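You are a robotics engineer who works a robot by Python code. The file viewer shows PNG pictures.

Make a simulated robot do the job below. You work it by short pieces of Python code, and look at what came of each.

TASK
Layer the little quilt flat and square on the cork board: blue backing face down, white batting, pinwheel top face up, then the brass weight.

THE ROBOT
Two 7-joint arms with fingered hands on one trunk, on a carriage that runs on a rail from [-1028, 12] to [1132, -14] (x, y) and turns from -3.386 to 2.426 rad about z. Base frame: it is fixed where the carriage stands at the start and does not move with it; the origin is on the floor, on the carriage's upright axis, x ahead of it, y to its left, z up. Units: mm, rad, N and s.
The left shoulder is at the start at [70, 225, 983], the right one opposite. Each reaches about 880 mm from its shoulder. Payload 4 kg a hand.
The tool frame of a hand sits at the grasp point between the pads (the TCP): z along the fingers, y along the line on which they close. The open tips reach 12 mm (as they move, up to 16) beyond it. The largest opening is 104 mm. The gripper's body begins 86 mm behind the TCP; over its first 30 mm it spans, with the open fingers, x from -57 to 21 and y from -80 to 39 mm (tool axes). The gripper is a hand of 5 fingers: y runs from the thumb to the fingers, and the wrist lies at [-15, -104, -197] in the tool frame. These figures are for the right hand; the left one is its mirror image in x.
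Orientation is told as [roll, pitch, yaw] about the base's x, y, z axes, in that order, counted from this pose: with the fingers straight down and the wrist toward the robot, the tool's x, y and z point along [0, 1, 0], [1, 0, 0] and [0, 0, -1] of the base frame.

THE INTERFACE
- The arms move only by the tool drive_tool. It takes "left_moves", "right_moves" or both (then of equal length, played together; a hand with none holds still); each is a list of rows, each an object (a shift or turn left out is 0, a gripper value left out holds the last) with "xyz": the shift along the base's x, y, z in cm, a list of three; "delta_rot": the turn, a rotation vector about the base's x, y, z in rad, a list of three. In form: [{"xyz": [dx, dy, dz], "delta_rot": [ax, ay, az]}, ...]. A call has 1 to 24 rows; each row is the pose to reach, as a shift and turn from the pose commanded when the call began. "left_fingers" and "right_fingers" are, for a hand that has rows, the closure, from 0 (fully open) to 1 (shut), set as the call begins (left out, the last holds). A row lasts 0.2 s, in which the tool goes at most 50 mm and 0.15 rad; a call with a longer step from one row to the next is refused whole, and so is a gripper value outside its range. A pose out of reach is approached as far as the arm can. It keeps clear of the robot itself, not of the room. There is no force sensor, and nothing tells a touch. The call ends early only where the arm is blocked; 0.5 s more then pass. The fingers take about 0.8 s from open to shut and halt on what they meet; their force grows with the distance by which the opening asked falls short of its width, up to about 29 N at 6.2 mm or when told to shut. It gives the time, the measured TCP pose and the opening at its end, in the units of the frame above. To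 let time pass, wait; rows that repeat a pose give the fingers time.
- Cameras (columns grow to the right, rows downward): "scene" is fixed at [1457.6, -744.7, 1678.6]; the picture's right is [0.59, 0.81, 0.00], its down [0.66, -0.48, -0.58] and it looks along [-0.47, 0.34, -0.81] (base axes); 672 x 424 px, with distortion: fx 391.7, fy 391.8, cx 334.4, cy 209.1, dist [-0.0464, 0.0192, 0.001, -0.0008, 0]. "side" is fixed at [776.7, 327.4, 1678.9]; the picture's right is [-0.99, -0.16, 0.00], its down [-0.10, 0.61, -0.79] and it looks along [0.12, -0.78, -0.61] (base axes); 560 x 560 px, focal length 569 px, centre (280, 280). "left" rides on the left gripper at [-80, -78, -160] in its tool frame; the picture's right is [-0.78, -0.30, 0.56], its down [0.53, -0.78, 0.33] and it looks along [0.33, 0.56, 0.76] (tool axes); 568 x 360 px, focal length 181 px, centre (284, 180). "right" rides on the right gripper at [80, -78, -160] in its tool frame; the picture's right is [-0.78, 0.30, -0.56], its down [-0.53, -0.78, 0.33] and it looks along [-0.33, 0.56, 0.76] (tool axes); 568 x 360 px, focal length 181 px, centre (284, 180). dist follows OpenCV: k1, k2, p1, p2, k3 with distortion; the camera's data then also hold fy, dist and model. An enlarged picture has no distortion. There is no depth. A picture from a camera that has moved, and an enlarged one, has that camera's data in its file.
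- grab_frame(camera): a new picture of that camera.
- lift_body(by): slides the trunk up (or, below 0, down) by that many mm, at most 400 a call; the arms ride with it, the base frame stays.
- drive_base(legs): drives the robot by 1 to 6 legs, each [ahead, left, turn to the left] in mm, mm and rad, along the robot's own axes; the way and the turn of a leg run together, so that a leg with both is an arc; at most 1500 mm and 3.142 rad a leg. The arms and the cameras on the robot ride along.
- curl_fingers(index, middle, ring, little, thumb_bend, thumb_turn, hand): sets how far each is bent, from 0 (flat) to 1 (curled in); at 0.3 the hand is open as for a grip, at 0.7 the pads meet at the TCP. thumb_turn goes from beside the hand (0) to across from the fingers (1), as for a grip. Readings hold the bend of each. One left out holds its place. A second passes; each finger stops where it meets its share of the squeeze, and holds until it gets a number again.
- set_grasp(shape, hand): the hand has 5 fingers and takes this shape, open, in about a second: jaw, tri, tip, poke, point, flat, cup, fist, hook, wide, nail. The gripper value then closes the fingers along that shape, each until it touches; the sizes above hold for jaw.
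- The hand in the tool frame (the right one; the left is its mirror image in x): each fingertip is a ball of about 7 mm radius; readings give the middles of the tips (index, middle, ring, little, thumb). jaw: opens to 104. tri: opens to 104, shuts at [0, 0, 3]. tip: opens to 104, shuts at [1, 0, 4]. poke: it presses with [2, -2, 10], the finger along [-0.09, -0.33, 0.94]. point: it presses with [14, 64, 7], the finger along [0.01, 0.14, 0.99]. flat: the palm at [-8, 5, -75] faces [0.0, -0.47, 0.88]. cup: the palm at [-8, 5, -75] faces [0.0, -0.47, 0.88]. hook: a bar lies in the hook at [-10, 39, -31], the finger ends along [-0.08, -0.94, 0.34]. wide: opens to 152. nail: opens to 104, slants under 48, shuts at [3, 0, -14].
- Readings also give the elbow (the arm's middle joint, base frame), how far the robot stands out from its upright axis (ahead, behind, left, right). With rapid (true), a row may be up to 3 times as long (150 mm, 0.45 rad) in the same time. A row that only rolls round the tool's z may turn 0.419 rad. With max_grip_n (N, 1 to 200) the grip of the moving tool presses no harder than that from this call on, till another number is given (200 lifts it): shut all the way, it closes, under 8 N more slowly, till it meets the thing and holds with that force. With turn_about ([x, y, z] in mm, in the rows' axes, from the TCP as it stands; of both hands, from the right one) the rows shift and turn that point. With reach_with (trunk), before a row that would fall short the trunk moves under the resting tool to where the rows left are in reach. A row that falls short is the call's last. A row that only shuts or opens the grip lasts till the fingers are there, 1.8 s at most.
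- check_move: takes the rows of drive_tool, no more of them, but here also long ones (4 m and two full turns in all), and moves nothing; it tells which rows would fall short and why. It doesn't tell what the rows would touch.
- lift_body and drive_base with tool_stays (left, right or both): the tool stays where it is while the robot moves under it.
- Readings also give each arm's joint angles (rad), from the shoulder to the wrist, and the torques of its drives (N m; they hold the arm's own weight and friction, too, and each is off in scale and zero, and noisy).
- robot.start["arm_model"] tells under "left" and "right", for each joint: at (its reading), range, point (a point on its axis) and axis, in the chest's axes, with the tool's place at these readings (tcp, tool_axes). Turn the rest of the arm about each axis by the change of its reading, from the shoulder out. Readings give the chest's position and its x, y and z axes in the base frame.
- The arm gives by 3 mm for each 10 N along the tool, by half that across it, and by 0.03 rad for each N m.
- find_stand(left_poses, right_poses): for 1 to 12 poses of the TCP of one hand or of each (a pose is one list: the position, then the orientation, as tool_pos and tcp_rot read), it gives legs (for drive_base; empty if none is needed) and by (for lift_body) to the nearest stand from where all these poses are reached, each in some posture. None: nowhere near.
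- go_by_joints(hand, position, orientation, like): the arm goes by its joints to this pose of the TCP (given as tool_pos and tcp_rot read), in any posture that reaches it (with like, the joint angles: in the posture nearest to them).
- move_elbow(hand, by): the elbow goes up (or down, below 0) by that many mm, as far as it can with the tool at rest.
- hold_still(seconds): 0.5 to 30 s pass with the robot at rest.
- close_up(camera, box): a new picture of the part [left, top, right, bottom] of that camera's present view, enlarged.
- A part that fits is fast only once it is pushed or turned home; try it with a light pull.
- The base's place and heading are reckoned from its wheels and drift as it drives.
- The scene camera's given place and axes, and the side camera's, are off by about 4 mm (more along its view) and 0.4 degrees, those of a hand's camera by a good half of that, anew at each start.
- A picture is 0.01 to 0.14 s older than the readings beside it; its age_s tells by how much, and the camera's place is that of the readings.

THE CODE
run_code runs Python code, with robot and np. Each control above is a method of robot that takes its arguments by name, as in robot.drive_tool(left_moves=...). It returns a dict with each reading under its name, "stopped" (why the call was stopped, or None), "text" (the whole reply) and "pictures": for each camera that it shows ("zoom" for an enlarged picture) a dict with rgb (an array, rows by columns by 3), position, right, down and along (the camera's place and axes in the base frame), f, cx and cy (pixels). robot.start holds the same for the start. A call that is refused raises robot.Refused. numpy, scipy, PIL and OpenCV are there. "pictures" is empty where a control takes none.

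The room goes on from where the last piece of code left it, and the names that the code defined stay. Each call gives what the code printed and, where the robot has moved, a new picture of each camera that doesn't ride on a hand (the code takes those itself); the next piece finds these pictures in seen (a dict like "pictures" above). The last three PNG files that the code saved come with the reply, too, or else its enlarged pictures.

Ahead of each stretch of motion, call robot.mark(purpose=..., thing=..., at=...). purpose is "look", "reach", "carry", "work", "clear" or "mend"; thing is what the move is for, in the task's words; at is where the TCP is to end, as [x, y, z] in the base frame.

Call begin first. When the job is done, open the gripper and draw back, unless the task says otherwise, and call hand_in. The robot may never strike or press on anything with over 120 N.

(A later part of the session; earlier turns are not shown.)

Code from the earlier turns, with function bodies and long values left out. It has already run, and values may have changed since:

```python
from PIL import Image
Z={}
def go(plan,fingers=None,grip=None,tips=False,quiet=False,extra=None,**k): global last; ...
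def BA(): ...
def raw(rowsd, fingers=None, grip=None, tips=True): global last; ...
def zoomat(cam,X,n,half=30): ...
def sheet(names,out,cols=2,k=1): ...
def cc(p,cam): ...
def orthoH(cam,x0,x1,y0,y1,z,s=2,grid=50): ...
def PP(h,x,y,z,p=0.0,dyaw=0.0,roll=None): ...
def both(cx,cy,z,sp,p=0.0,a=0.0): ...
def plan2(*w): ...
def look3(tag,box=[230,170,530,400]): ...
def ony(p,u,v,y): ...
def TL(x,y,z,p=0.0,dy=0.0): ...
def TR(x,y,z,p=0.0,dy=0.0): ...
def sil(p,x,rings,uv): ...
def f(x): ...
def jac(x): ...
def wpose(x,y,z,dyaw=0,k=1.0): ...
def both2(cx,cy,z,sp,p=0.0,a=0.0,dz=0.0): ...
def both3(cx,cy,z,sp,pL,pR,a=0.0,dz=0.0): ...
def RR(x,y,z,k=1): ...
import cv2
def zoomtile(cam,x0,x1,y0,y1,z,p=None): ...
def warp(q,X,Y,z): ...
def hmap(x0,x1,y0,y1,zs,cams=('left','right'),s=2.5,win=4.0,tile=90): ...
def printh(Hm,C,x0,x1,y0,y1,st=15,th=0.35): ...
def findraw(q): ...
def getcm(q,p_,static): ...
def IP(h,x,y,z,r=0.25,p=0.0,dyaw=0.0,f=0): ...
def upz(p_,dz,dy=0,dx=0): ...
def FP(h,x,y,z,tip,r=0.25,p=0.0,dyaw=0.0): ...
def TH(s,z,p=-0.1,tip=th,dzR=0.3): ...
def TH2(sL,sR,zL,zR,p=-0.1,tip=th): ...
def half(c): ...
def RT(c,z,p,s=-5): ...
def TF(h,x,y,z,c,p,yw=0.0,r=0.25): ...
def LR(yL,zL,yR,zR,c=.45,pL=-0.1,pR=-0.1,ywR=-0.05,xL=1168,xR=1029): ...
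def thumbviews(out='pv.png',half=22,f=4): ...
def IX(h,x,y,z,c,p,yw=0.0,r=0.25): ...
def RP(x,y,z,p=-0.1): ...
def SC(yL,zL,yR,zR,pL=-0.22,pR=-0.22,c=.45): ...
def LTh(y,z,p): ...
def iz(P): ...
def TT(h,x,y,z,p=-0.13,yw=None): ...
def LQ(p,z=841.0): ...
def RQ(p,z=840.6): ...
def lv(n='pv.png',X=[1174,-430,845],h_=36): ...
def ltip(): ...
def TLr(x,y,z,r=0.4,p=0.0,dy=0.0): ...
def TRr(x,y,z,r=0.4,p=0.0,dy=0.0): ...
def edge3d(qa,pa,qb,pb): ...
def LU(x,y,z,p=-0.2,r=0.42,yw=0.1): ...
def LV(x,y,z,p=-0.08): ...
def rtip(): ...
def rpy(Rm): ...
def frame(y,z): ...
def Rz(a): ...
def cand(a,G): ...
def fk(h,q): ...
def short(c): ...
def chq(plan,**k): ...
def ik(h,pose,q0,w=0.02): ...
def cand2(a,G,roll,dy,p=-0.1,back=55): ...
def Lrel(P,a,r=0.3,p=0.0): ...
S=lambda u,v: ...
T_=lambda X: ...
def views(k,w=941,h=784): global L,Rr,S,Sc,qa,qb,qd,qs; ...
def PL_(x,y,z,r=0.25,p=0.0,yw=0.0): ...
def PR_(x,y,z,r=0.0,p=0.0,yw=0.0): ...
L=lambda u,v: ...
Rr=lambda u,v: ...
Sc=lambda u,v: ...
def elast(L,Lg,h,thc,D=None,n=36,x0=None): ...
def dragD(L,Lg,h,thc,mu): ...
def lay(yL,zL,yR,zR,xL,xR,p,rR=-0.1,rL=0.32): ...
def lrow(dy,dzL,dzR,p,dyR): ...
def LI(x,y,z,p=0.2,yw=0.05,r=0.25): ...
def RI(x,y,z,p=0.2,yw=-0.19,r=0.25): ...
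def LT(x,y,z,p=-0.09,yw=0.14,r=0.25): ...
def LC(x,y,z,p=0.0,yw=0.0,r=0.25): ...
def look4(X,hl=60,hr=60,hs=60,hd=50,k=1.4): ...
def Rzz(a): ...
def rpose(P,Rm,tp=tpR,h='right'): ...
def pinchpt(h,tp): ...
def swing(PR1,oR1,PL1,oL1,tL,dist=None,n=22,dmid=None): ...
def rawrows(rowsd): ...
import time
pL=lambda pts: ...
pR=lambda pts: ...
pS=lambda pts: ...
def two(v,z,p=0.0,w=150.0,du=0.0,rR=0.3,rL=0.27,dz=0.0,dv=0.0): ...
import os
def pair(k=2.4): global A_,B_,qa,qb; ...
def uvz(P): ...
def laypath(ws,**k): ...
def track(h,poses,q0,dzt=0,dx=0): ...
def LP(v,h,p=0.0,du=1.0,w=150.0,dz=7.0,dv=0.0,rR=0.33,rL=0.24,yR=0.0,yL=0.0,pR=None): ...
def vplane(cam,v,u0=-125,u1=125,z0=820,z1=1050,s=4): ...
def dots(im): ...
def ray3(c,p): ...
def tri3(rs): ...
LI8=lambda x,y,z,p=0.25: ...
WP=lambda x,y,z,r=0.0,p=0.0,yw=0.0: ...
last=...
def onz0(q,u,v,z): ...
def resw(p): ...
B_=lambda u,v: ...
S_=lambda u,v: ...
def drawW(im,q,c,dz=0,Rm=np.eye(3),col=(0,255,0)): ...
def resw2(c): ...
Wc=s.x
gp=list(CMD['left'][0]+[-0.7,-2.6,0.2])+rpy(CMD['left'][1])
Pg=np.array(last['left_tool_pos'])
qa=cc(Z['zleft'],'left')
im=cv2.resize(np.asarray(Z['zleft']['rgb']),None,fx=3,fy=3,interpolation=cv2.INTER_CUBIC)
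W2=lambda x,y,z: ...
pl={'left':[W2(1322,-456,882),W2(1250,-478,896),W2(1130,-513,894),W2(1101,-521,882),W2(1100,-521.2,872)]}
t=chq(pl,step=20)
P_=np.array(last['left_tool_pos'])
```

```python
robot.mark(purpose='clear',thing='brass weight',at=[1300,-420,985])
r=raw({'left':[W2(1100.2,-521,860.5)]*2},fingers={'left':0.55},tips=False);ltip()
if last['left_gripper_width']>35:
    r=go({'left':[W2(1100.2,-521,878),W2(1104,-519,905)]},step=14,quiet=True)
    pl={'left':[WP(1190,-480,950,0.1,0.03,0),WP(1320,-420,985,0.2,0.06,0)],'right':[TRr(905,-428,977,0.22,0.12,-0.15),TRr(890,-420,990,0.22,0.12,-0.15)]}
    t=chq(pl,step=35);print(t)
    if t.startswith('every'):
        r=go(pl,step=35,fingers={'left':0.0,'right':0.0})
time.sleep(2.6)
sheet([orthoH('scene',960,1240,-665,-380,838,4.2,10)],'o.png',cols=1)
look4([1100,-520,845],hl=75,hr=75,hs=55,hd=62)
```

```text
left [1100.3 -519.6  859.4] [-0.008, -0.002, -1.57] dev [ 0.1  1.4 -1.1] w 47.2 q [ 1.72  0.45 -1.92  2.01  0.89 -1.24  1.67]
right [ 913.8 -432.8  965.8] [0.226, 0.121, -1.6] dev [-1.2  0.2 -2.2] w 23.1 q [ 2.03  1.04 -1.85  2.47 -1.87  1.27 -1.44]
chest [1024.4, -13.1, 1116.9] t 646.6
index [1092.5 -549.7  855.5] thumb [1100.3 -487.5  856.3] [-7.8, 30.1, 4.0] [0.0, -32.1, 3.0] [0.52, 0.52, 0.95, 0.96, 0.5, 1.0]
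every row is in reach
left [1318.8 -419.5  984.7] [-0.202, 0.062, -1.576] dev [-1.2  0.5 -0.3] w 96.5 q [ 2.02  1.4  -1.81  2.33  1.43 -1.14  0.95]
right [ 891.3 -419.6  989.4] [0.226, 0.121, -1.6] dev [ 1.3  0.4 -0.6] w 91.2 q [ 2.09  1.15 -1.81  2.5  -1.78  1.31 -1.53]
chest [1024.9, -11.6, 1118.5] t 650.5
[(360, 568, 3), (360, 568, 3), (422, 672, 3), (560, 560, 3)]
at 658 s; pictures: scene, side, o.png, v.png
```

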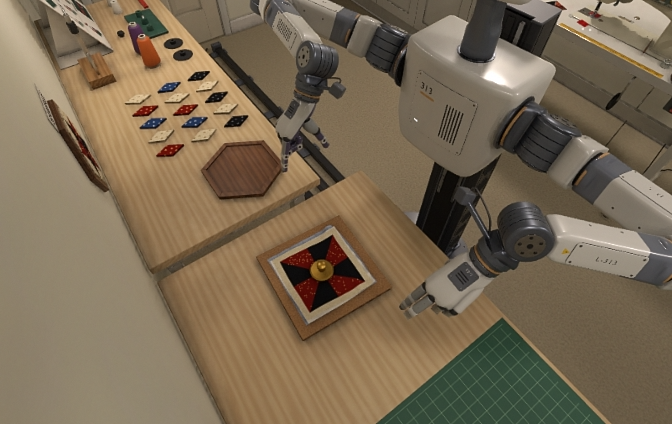

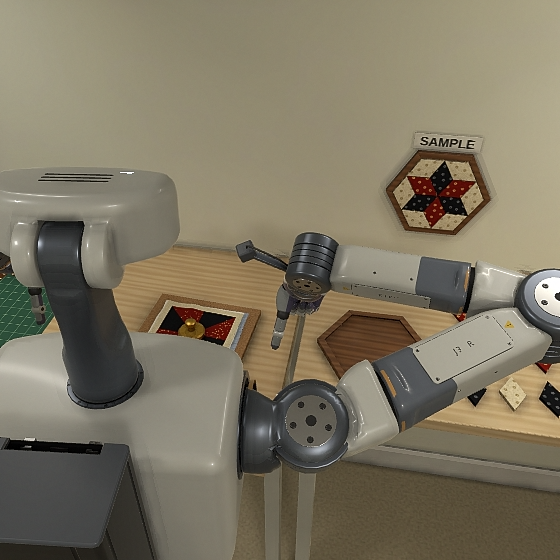

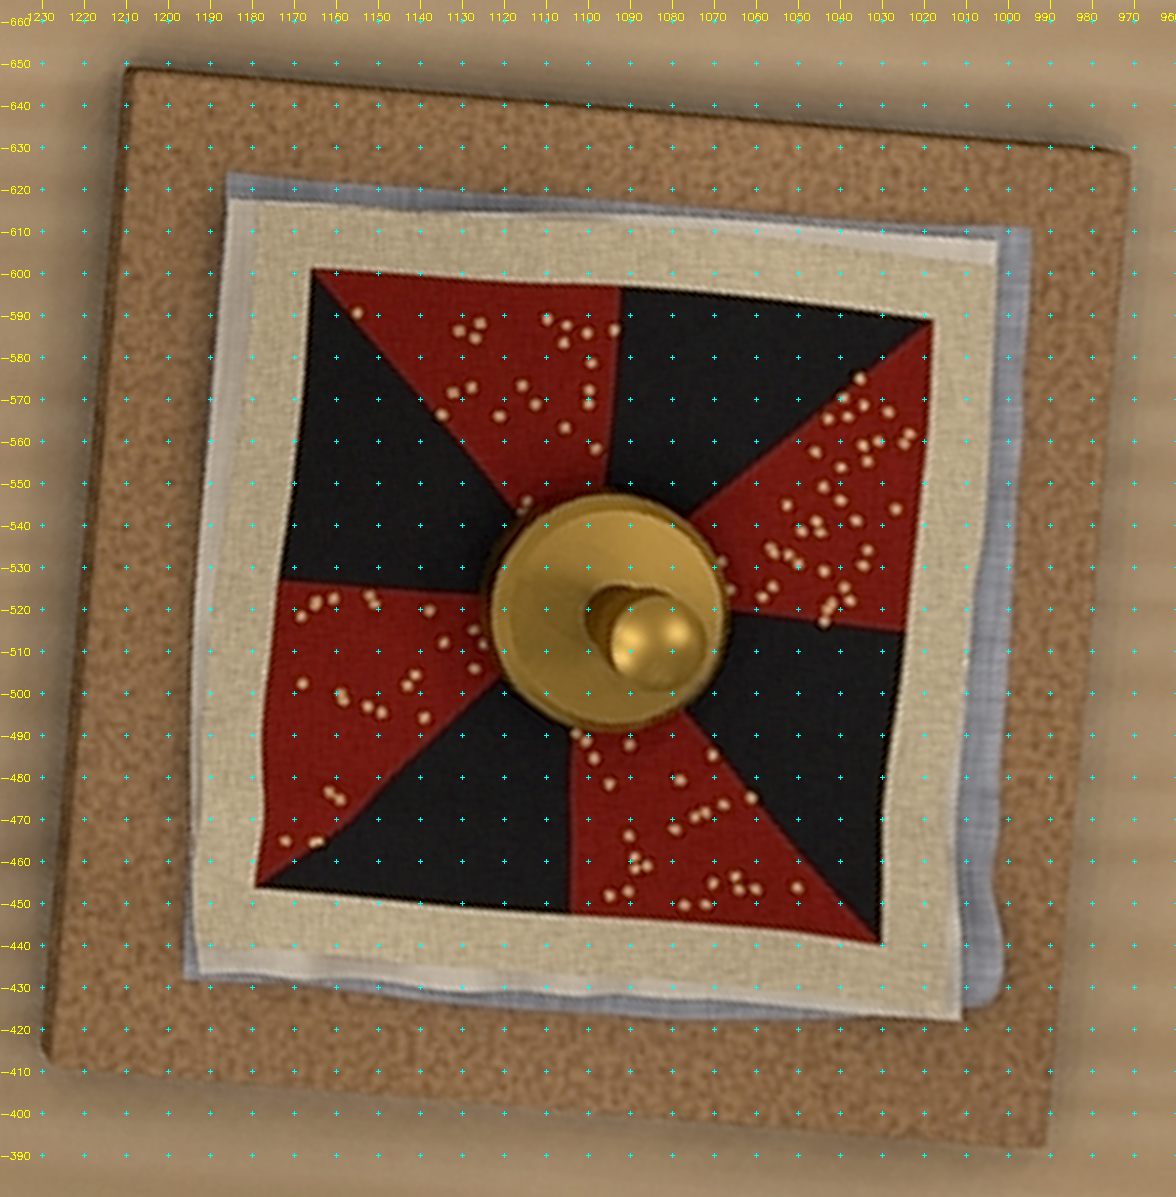

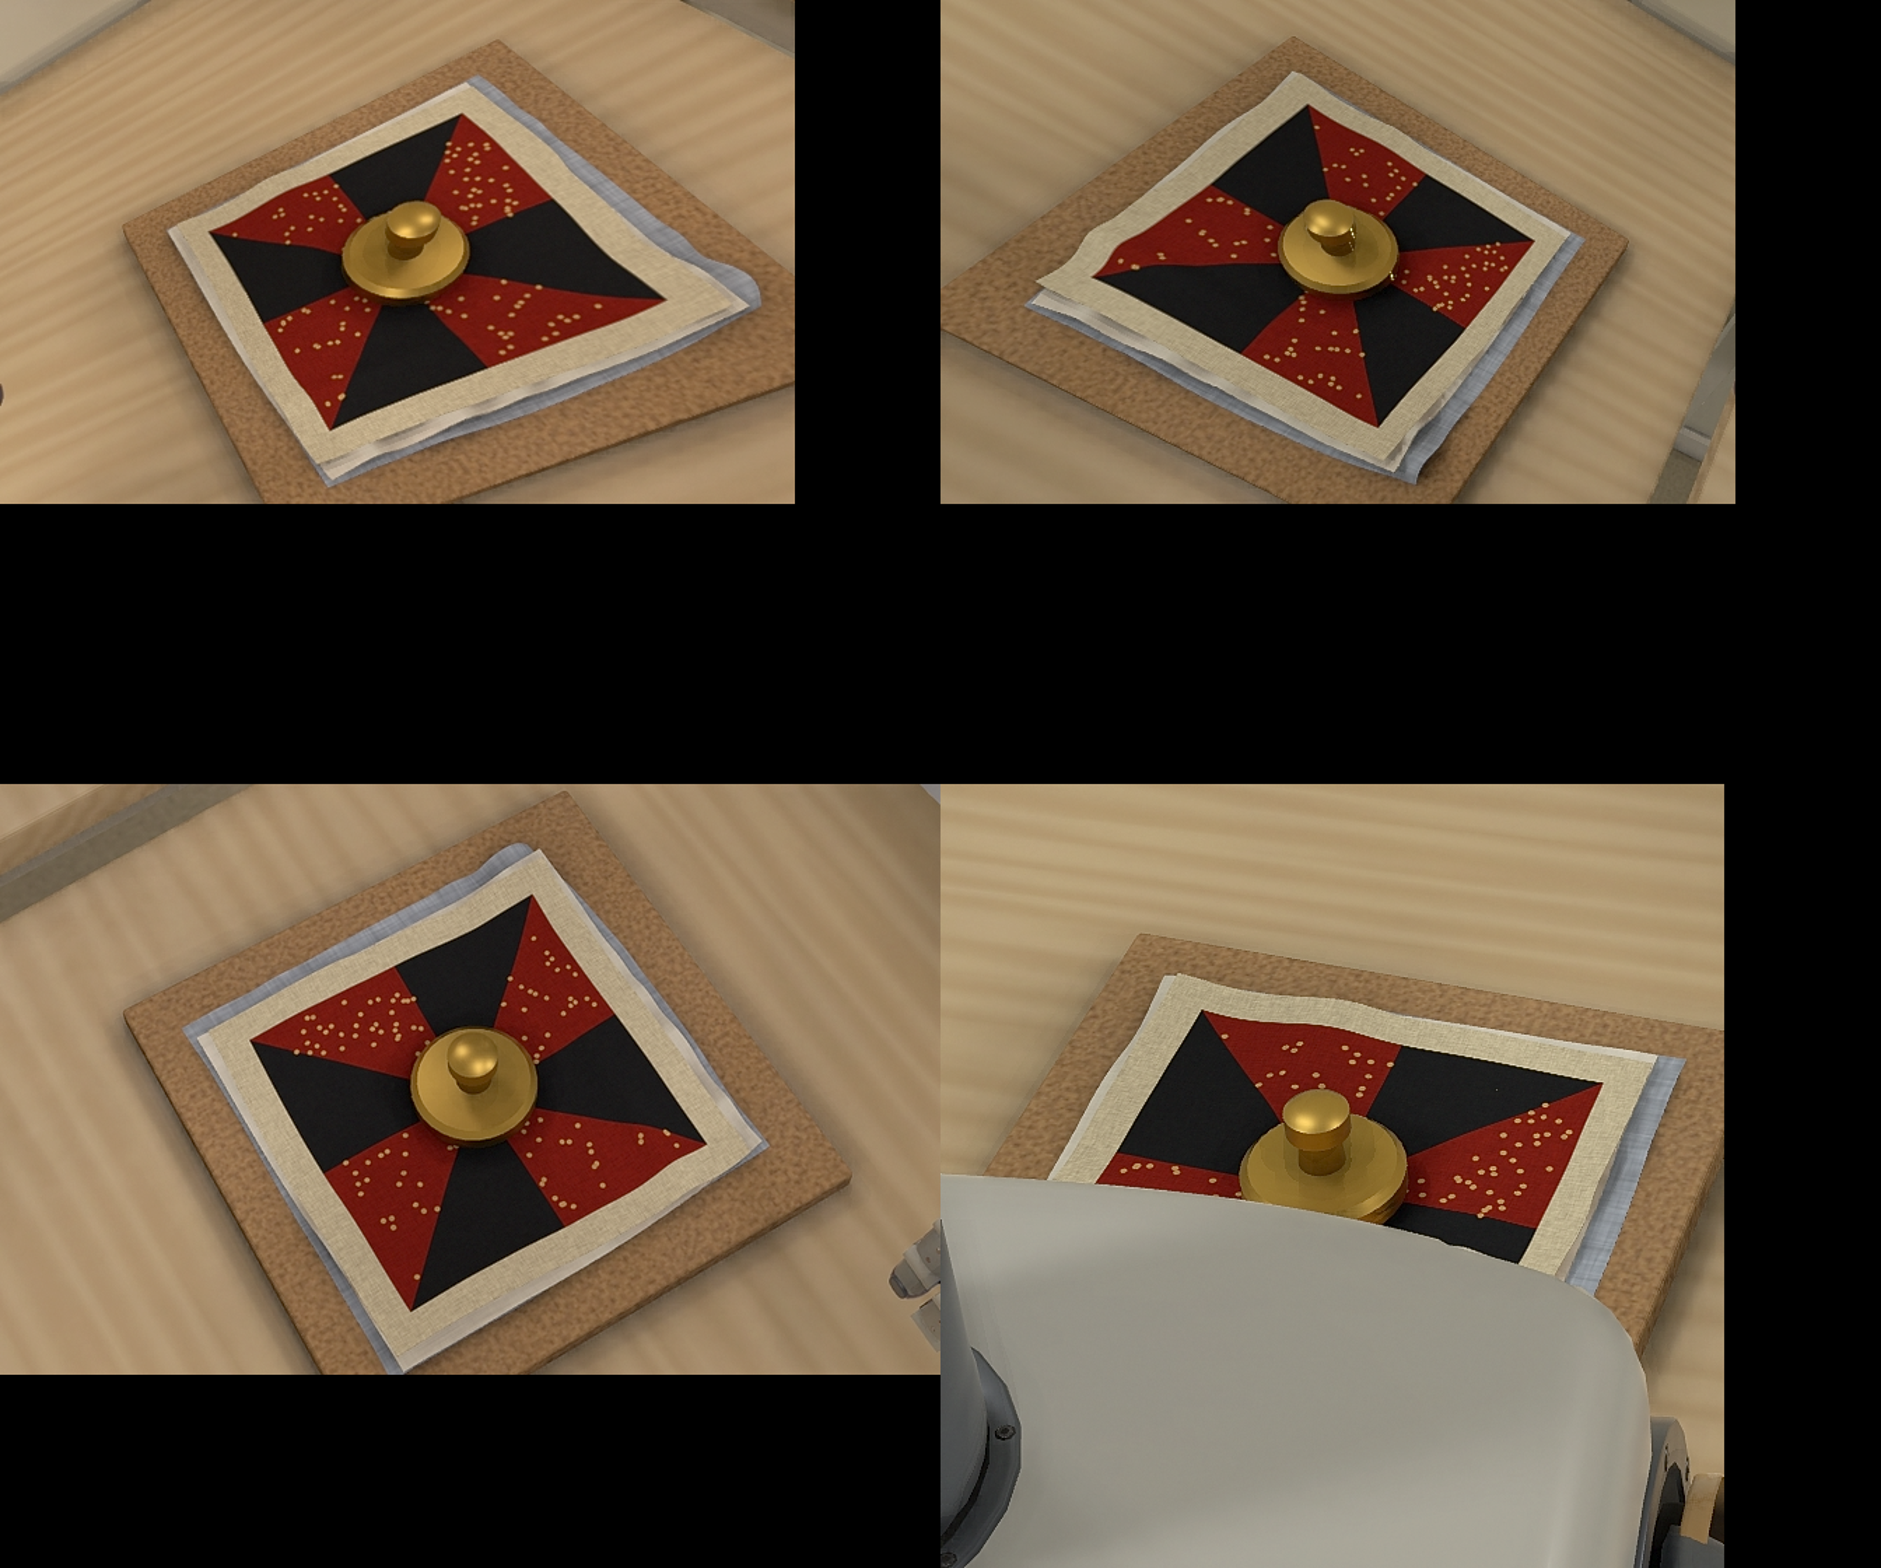

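```python
a=orthoH('scene',960,1240,-665,-380,838,3,0)
r=robot.hold_still(seconds=4);last=r
b=orthoH('scene',960,1240,-665,-380,838,3,0)
g=lambda im:cv2.GaussianBlur(cv2.cvtColor(im,cv2.COLOR_RGB2GRAY),(0,0),1.5)
fl=cv2.calcOpticalFlowFarneback(g(a),g(b),None,0.5,3,31,3,7,1.5,0);print('max drift mm',np.percentile(np.hypot(fl[...,0],fl[...,1]),99.5)/3)
s0=np.asarray(robot.start['pictures']['scene']['rgb']);s1=np.asarray(robot.grab_frame(camera='scene')['pictures']['scene']['rgb'])
d0=np.asarray(robot.start['pictures']['side']['rgb']);d1=np.asarray(robot.grab_frame(camera='side')['pictures']['side']['rgb'])
sheet([s0,s1,d0,d1],'cmp.png',k=1.4)
```

```text
max drift mm 0.043206602
at 666 s; pictures: scene, side, cmp.png
```

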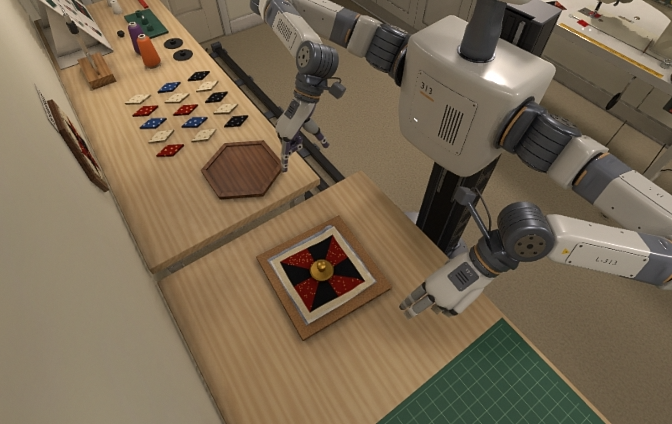

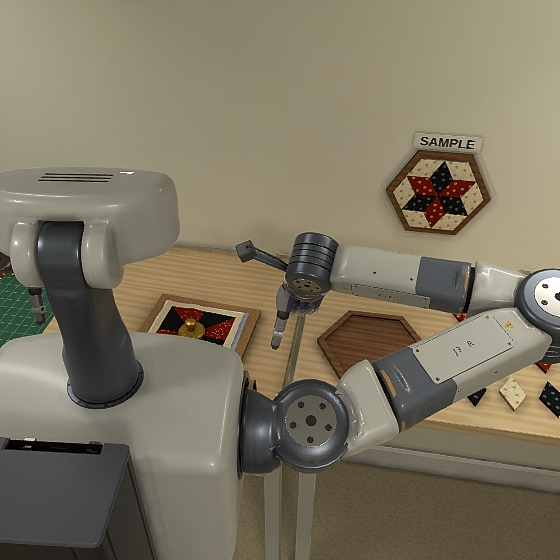

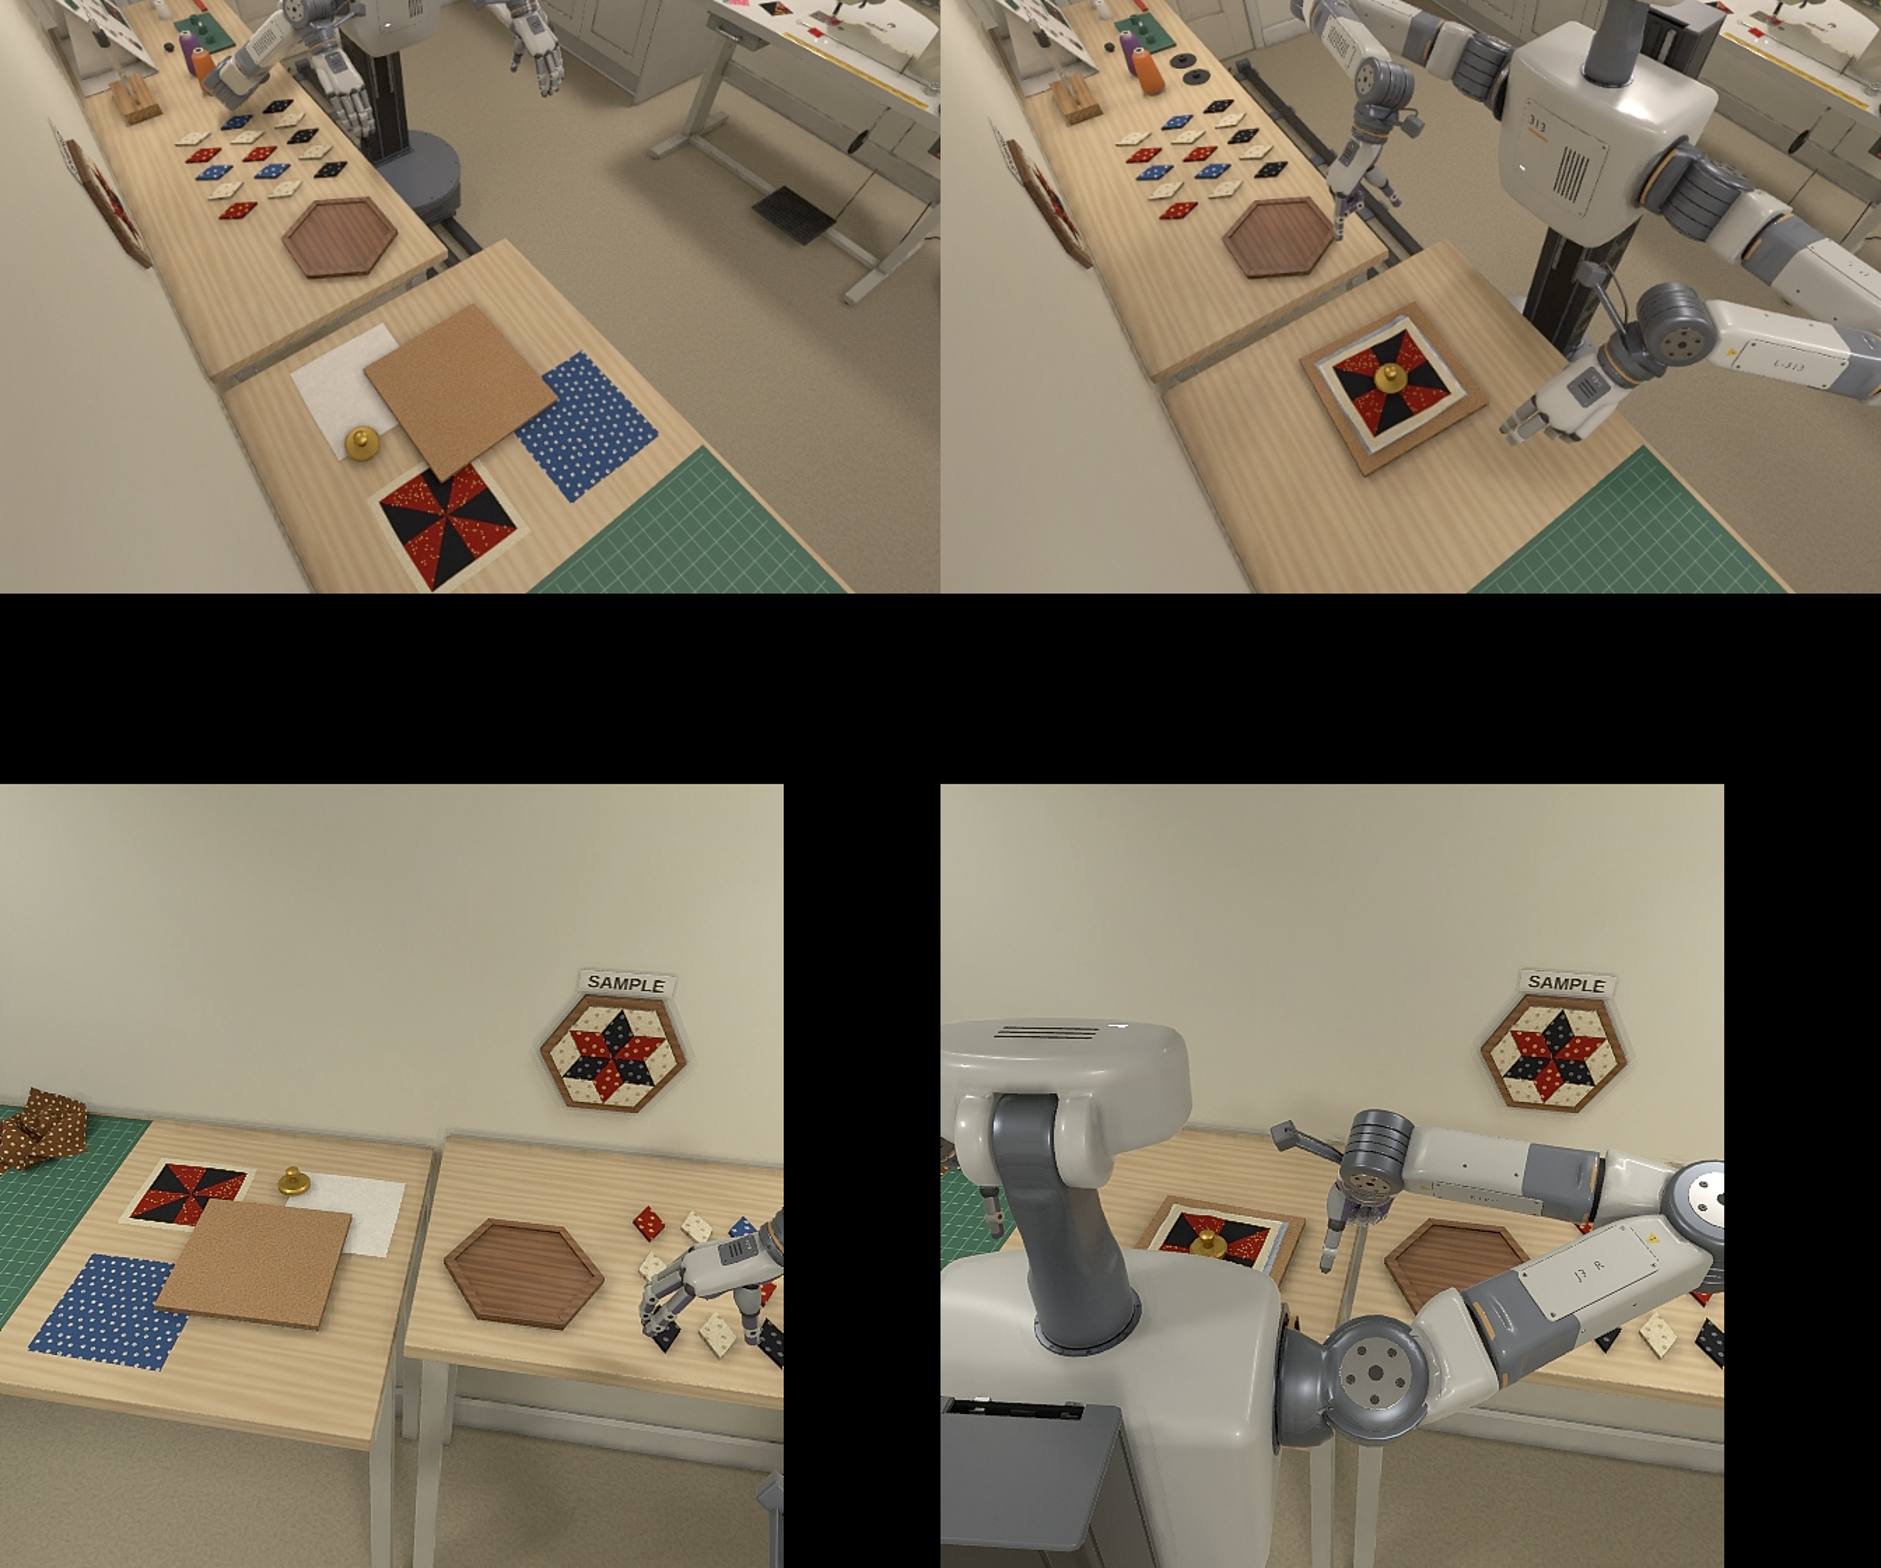

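Request:
hand_in()

```text
Handed in.
```

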